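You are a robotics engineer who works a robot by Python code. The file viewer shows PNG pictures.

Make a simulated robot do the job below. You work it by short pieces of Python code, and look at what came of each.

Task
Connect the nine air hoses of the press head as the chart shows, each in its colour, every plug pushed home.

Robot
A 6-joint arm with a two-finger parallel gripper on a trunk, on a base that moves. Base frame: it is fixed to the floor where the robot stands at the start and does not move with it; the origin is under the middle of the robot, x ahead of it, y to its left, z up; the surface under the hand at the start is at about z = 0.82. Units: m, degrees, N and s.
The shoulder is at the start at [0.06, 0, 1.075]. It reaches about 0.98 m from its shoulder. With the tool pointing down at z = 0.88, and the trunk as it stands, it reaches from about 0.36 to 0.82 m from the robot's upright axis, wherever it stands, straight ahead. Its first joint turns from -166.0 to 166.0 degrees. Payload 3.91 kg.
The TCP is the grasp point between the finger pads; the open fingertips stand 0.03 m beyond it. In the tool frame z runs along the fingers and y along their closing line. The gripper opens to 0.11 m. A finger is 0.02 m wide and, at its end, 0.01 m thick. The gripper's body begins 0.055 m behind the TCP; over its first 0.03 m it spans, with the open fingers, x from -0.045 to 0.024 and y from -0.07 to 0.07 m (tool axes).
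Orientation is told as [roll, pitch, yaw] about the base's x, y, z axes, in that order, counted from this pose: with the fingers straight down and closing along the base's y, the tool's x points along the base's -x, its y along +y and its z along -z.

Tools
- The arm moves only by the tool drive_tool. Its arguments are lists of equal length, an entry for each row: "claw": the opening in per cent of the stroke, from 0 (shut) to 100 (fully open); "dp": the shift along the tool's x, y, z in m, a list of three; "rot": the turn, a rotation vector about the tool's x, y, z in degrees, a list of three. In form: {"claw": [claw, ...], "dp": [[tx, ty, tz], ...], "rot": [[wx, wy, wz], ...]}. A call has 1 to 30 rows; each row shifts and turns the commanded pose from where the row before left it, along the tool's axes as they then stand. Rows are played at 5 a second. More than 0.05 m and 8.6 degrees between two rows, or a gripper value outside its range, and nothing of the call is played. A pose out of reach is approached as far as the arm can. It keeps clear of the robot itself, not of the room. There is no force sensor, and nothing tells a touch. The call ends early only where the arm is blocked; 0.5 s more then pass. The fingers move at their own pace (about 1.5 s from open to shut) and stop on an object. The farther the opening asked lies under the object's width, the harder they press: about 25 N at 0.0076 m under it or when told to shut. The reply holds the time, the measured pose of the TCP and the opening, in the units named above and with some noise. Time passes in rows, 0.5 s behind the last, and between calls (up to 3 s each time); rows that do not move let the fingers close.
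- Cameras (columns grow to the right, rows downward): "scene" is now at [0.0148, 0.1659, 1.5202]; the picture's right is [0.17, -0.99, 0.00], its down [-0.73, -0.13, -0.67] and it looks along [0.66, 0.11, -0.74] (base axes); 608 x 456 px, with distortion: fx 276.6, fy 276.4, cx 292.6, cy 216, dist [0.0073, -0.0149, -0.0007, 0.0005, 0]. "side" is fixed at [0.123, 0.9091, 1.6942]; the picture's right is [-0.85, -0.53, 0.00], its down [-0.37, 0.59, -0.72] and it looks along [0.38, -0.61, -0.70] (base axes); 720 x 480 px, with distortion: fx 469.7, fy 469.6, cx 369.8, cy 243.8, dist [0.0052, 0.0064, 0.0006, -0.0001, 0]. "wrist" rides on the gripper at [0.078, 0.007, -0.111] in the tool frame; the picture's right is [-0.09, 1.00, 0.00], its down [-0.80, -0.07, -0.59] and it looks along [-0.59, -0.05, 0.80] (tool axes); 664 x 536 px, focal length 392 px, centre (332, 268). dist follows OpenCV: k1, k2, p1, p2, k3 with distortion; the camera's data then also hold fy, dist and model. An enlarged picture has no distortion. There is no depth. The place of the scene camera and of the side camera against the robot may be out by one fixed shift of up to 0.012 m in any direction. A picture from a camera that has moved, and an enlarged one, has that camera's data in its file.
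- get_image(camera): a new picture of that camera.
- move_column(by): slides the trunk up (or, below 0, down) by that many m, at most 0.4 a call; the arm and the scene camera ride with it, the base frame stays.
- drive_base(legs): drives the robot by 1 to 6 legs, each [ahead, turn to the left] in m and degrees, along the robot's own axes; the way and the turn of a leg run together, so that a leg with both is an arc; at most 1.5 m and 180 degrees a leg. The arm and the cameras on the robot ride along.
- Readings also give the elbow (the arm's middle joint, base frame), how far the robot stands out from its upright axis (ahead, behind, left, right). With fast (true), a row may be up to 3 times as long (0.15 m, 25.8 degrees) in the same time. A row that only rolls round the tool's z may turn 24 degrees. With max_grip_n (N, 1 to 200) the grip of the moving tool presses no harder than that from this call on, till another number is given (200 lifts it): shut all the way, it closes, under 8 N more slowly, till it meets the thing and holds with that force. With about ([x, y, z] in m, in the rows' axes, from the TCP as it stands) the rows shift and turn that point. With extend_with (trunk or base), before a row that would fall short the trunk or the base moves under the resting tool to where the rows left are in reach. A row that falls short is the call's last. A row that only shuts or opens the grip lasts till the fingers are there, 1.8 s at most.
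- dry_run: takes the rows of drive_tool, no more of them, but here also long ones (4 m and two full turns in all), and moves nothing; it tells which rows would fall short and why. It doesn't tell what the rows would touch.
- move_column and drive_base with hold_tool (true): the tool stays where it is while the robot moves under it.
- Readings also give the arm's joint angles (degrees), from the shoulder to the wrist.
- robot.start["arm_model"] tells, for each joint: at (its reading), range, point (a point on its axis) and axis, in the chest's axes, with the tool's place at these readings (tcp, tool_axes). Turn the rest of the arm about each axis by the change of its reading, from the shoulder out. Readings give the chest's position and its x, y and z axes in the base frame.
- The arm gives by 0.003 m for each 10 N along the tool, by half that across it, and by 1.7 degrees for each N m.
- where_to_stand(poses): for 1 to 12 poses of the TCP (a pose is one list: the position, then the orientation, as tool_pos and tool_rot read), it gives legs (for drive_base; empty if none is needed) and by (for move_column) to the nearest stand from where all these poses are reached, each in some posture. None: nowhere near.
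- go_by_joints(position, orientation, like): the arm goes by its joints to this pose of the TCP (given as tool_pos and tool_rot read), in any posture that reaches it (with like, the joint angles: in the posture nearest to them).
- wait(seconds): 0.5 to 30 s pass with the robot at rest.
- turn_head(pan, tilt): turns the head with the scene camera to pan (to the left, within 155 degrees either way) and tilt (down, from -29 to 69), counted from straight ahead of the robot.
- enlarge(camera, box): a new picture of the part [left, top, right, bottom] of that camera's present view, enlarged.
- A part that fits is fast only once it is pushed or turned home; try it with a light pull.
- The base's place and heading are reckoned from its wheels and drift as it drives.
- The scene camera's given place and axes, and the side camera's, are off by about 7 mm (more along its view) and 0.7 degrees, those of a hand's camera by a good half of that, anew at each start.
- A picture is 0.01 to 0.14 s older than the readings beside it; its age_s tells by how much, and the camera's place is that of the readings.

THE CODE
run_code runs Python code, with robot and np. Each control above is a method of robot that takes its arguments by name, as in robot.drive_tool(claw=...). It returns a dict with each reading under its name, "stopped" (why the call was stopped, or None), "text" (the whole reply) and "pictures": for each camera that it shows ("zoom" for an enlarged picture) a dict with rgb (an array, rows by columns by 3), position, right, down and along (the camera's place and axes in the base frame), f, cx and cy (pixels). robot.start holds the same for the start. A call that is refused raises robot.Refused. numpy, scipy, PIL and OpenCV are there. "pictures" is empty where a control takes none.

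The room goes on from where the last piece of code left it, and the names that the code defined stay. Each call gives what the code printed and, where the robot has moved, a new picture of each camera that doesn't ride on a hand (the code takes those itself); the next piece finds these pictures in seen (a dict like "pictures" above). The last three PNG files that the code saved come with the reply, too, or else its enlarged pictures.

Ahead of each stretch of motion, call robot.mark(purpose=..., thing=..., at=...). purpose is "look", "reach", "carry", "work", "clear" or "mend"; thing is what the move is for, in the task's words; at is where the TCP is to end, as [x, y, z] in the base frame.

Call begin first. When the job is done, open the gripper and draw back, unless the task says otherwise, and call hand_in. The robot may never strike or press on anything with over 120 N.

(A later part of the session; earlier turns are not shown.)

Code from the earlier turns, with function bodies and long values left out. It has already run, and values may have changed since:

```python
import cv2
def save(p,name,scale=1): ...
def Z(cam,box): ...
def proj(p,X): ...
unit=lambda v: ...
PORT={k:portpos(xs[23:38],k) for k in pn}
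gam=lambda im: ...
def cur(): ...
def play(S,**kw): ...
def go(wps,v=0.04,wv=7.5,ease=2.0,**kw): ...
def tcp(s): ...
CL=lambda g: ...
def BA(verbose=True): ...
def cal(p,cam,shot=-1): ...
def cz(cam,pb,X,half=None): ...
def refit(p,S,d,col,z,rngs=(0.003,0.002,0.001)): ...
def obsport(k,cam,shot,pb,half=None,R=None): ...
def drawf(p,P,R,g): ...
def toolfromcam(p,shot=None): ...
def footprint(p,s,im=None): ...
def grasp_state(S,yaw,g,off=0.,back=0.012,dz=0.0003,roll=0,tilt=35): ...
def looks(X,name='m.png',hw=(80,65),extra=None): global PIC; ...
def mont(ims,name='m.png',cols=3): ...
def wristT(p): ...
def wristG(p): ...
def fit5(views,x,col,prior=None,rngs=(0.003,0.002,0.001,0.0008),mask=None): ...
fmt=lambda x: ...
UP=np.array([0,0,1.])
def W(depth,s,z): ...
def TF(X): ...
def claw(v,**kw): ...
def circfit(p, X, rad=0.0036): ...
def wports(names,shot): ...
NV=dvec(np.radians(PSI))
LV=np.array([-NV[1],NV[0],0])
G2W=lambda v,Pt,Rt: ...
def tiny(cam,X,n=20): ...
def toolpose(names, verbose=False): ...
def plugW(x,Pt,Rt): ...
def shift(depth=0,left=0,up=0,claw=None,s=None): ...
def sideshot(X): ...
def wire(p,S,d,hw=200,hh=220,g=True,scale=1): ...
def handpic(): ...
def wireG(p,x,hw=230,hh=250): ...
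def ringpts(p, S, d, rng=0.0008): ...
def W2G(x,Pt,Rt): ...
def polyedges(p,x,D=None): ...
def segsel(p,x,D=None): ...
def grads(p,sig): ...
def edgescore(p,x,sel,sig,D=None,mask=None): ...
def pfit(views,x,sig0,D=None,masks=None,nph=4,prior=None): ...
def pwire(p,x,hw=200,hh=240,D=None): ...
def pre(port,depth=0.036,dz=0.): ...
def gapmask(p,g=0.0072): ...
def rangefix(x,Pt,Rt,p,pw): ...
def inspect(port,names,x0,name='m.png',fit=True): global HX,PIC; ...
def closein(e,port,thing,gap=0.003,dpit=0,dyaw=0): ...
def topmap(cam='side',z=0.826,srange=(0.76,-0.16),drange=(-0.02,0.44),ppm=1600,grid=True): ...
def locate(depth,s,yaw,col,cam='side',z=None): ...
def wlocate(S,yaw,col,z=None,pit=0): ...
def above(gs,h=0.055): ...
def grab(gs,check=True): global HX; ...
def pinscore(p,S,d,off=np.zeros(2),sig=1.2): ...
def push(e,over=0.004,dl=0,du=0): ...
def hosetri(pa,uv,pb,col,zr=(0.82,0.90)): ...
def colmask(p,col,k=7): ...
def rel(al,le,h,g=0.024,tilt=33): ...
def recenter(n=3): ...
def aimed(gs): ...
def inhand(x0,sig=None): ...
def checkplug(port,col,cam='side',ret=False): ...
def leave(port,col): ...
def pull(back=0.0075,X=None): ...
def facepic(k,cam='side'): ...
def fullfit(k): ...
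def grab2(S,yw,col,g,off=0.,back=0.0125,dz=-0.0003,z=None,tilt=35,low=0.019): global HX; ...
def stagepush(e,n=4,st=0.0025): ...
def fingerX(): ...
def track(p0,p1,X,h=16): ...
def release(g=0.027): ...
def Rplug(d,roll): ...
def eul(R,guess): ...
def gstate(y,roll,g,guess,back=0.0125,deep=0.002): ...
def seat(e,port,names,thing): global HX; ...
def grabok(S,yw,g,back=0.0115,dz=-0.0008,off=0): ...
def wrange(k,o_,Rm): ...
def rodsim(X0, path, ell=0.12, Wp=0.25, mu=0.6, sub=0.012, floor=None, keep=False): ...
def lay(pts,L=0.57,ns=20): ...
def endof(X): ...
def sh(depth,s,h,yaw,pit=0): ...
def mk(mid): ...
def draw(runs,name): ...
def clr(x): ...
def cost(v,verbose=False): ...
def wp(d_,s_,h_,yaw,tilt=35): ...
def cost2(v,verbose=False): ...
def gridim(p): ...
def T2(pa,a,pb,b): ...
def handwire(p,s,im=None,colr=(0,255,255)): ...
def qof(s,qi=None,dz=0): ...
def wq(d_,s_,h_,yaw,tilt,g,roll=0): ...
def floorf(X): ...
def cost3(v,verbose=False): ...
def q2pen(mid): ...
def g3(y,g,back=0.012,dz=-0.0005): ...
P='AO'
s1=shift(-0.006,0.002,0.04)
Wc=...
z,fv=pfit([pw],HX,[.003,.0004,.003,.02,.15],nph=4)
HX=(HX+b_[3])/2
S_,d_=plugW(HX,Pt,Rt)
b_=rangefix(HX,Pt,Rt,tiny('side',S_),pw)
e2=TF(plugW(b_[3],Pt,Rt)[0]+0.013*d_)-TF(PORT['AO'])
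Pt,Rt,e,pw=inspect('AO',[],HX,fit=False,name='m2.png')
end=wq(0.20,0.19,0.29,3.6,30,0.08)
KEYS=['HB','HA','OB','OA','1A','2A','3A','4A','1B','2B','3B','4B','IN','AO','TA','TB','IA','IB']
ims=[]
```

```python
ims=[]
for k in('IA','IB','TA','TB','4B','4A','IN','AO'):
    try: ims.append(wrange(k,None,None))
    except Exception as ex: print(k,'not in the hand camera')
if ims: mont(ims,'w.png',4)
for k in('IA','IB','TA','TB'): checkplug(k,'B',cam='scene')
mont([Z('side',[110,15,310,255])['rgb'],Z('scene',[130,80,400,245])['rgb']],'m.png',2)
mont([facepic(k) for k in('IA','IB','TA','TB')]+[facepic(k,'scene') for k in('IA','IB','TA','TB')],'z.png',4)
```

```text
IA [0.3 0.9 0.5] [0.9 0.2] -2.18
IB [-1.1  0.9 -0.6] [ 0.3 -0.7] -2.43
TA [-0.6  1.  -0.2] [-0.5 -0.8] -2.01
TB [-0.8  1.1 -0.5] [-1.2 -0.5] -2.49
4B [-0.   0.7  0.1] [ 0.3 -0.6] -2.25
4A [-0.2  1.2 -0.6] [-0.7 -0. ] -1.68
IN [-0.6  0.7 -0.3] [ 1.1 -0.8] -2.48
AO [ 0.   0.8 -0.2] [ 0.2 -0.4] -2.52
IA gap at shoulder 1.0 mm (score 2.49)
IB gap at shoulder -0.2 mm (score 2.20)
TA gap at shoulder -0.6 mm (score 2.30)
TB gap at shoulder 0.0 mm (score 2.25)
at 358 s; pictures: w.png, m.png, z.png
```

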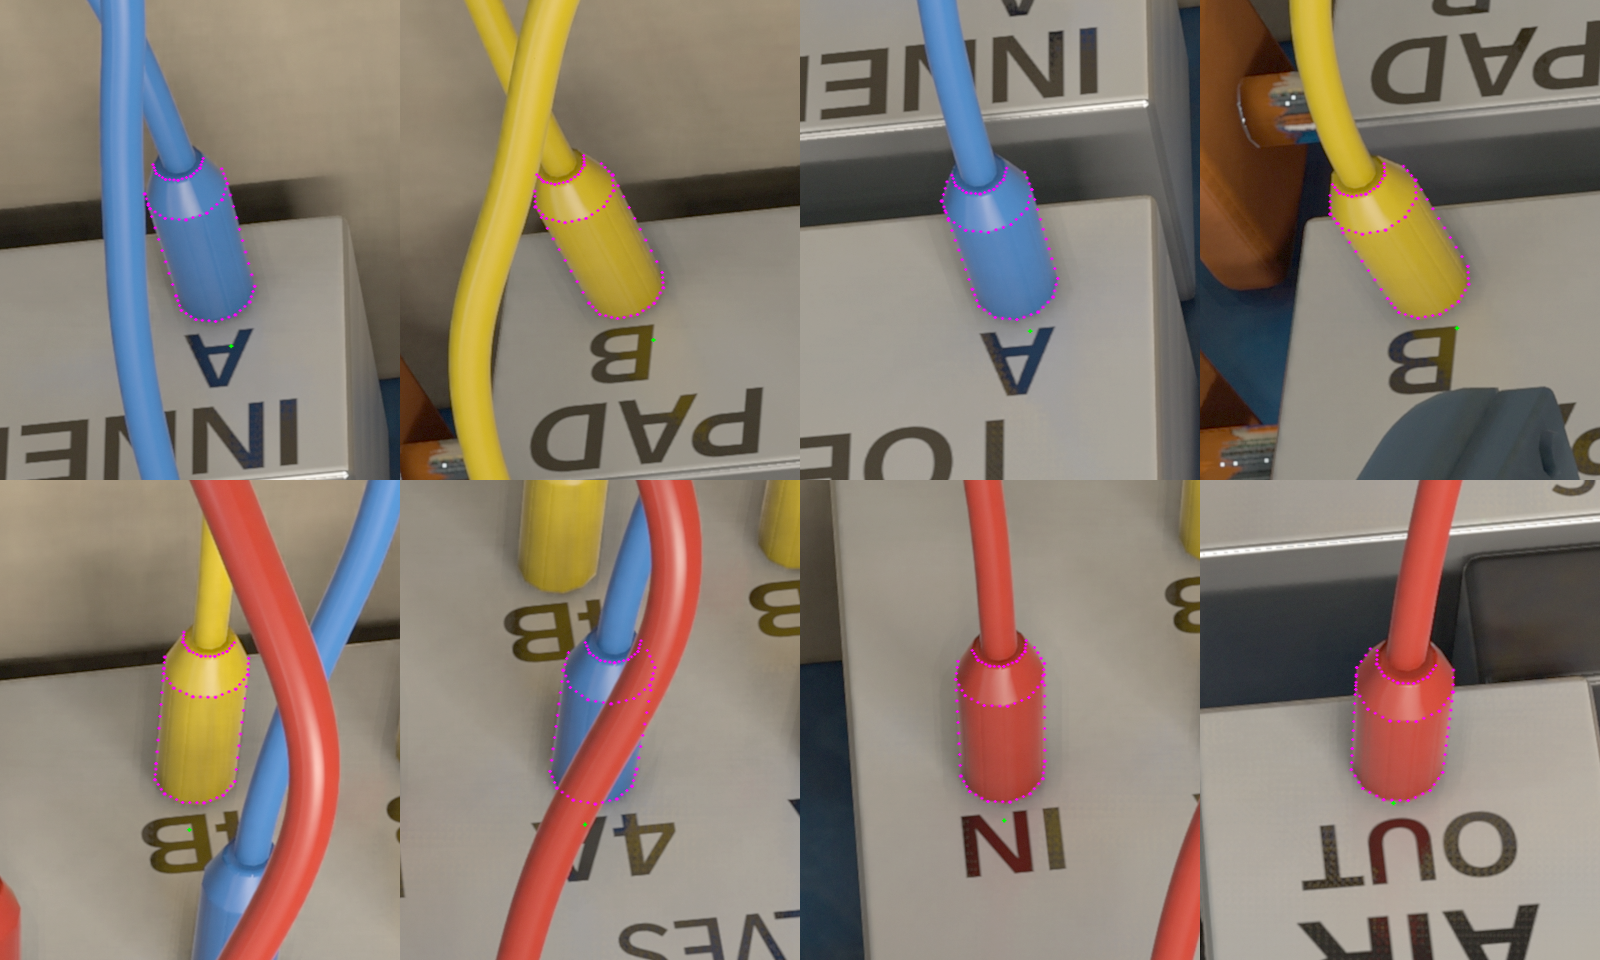

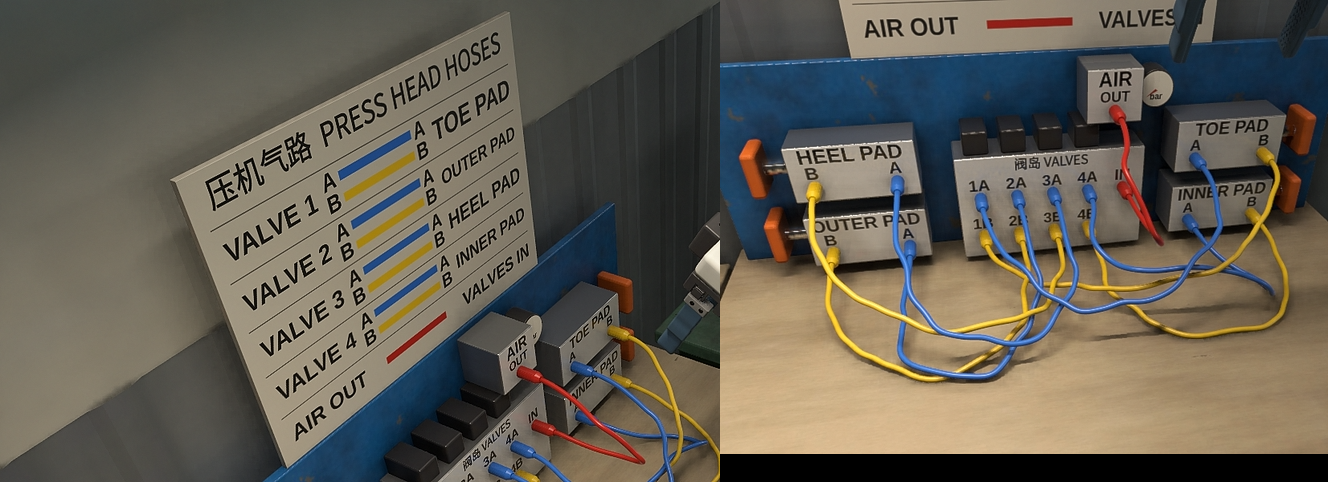

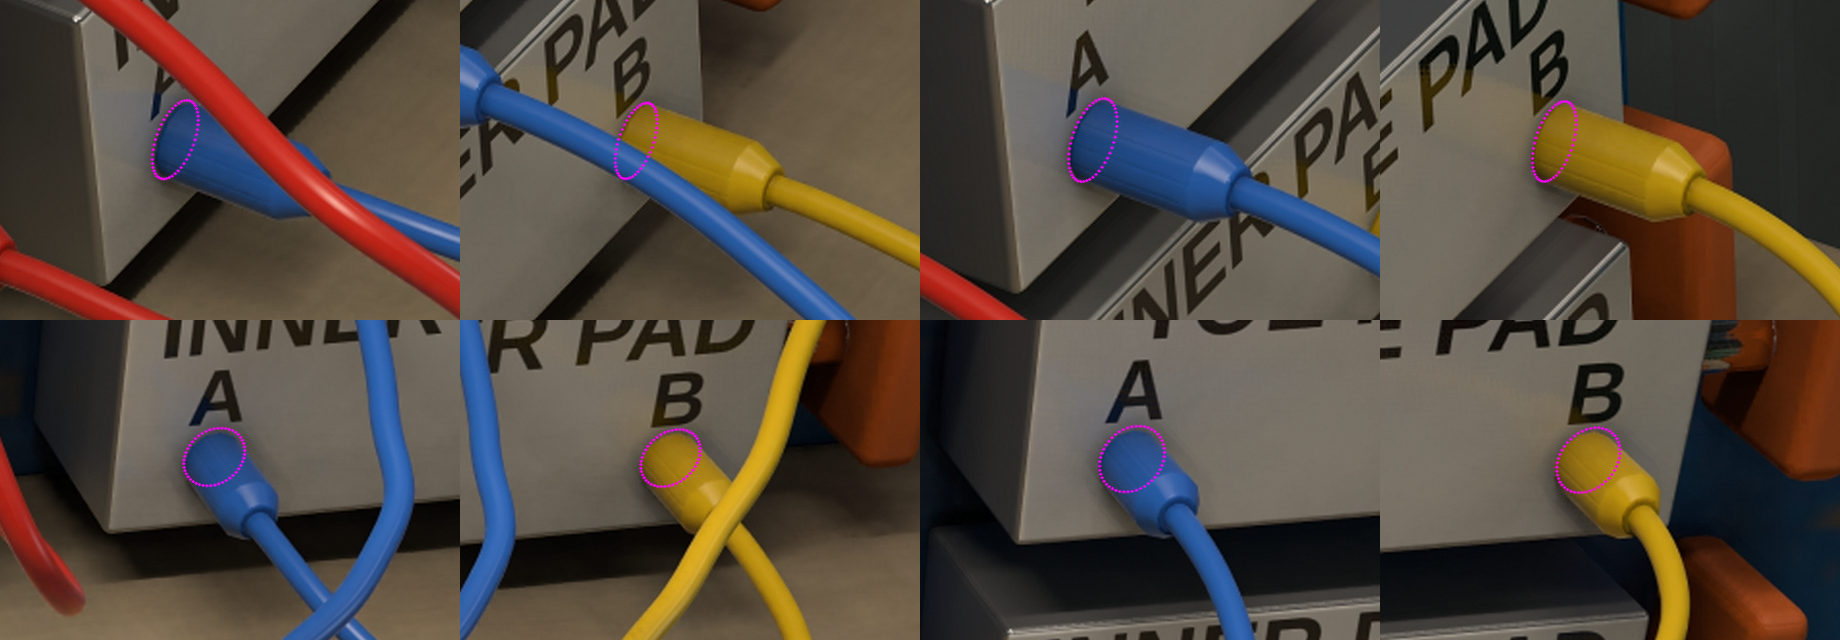

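```python
def rect(k,cam,half=0.012,up=0.024,ppm=16000):
    pb=robot.get_image(camera=cam)['pictures'][cam];H,Wd=pb['rgb'].shape[:2];p=cz(cam,pb,PORT[k]+0.006*UP,(Wd//24,H//20) if cam!='wrist' else (40,32))
    a=np.arange(half,-half,-1/ppm);b=np.arange(up,-0.010,-1/ppm);X=PORT[k]+a[None,:,None]*LV+b[:,None,None]*UP
    uv=proj(p,X.reshape(-1,3)).reshape(len(b),len(a),2).astype(np.float32);im=gam(cv2.remap(p['rgb'],uv[...,0],uv[...,1],cv2.INTER_CUBIC)).copy()
    v=unit(PORT[k]-p['position']);slope=-(v@UP)/(v@NV)
    g=im.astype(float);sat=g.max(2)-g.min(2);lum=g.mean(2);c0=len(a)//2
    # top edge of the shoulder: colour; foot of the letter: darkness
    prof=sat[:,c0-25:c0+25].mean(1);i0=int((up-0.0092)*ppm);i1=int((up-0.005)*ppm);gr=np.gradient(cv2.GaussianBlur(prof[:,None],(0,0),2)[:,0]);ie=i0+gr[i0:i1].argmax()
    pl=np.sort(lum[:,c0-90:c0+90],axis=1)[:,:40].mean(1);gl=np.gradient(cv2.GaussianBlur(pl[:,None],(0,0),2)[:,0]);j0=int((up-0.0125)*ppm);j1=int((up-0.0082)*ppm);il=j0+gl[j0:j1].argmax()
    print(cam,k,'shoulder top %.2f  letter foot %.2f  between %.2f mm  (slope %.2f)'%((up-ie/ppm)*1000,(up-il/ppm)*1000,(ie-il)/ppm*1000,slope))
    cv2.line(im,(0,ie),(60,ie),(255,0,255),1);cv2.line(im,(0,il),(60,il),(0,255,0),1);cv2.putText(im,k,(4,20),0,0.7,(255,255,255),2);return im
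mont([rect(k,'wrist') for k in('IA','TA','IB','TB')],'w.png',4)
mont([rect(k,'scene',ppm=16000) for k in('IA','TA','IB','TB','OA')],'m.png',5)
for k in('HA','OB','HB'): rect(k,'scene')
```

```text
wrist IA shoulder top 7.69  letter foot 10.50  between 2.81 mm  (slope 1.03)
wrist TA shoulder top 7.56  letter foot 10.06  between 2.50 mm  (slope 0.78)
wrist IB shoulder top 8.06  letter foot 10.56  between 2.50 mm  (slope 1.03)
wrist TB shoulder top 7.50  letter foot 10.06  between 2.56 mm  (slope 0.78)
scene IA shoulder top 6.19  letter foot 9.00  between 2.81 mm  (slope 0.56)
scene TA shoulder top 6.31  letter foot 8.69  between 2.38 mm  (slope 0.44)
scene IB shoulder top 6.44  letter foot 8.88  between 2.44 mm  (slope 0.56)
scene TB shoulder top 6.31  letter foot 8.81  between 2.50 mm  (slope 0.44)
scene OA shoulder top 6.50  letter foot 9.00  between 2.50 mm  (slope 0.56)
scene HA shoulder top 6.38  letter foot 8.81  between 2.44 mm  (slope 0.44)
scene OB shoulder top 6.56  letter foot 8.94  between 2.38 mm  (slope 0.56)
scene HB shoulder top 6.38  letter foot 8.81  between 2.44 mm  (slope 0.44)
at 358 s; pictures: w.png, m.png
```

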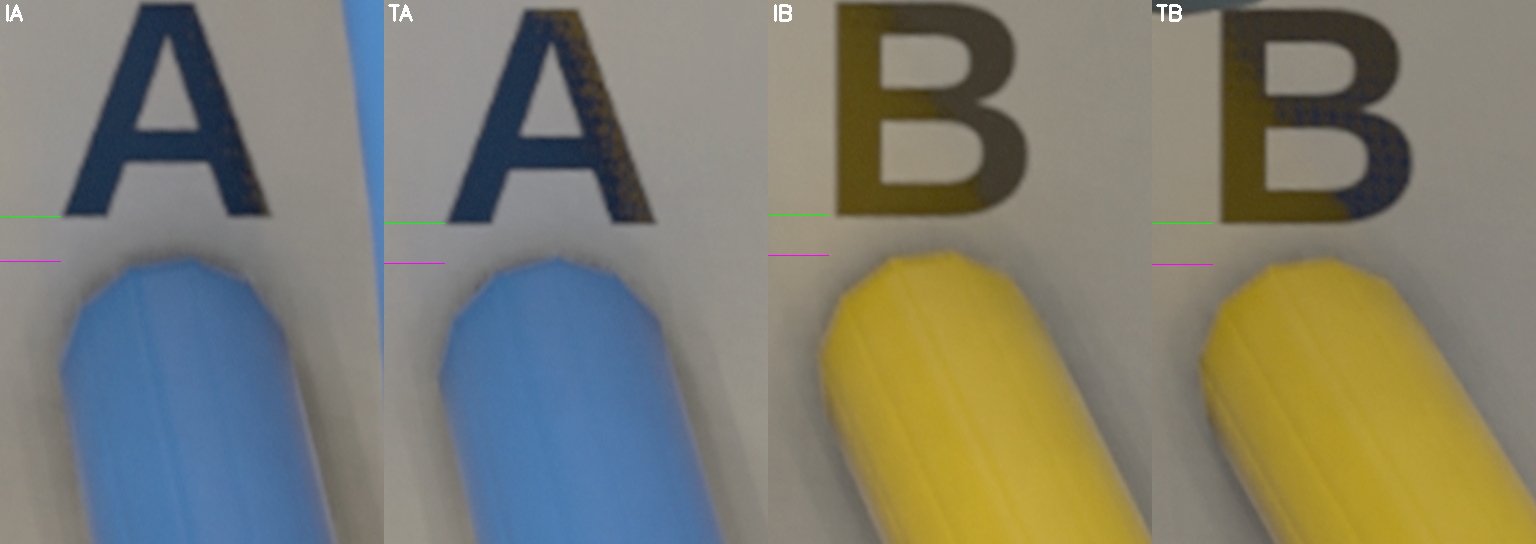

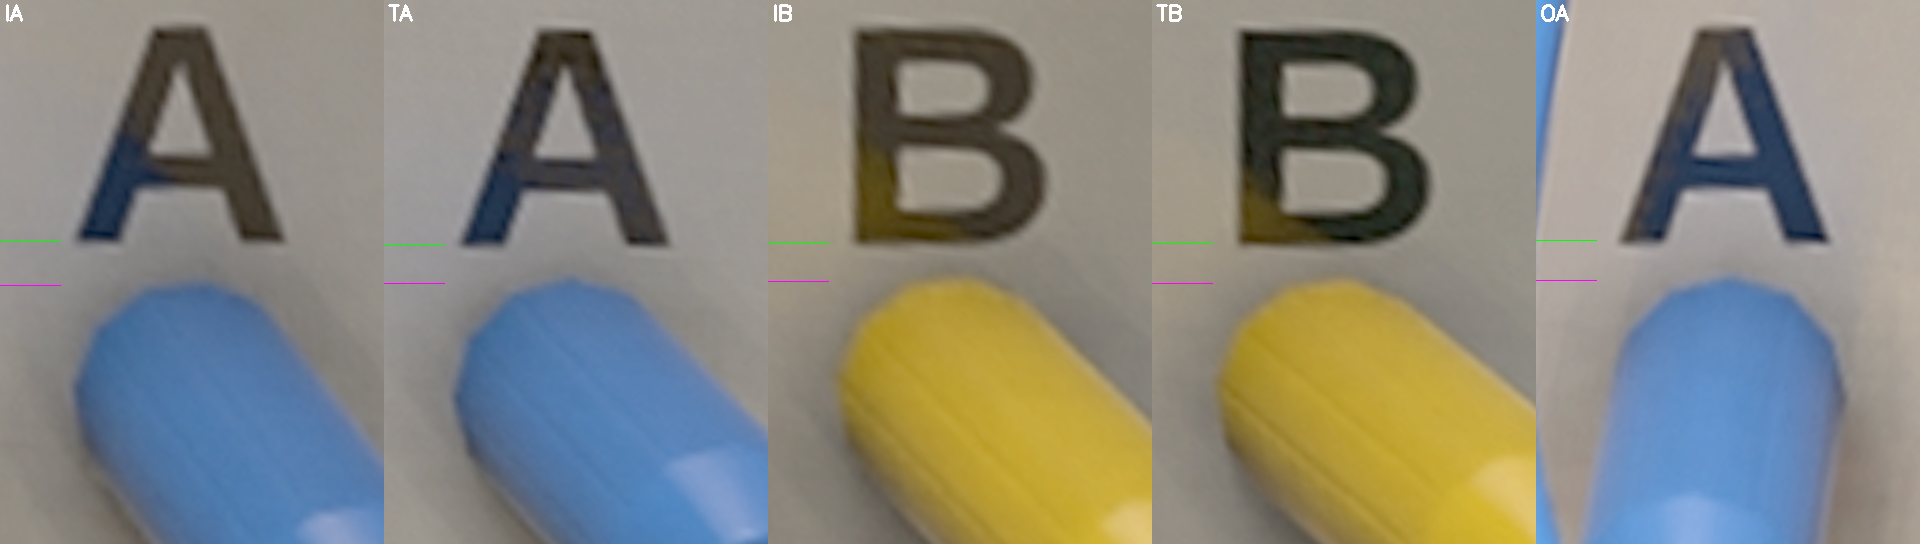

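Request:
hand_in()

```text
Handed in.
```

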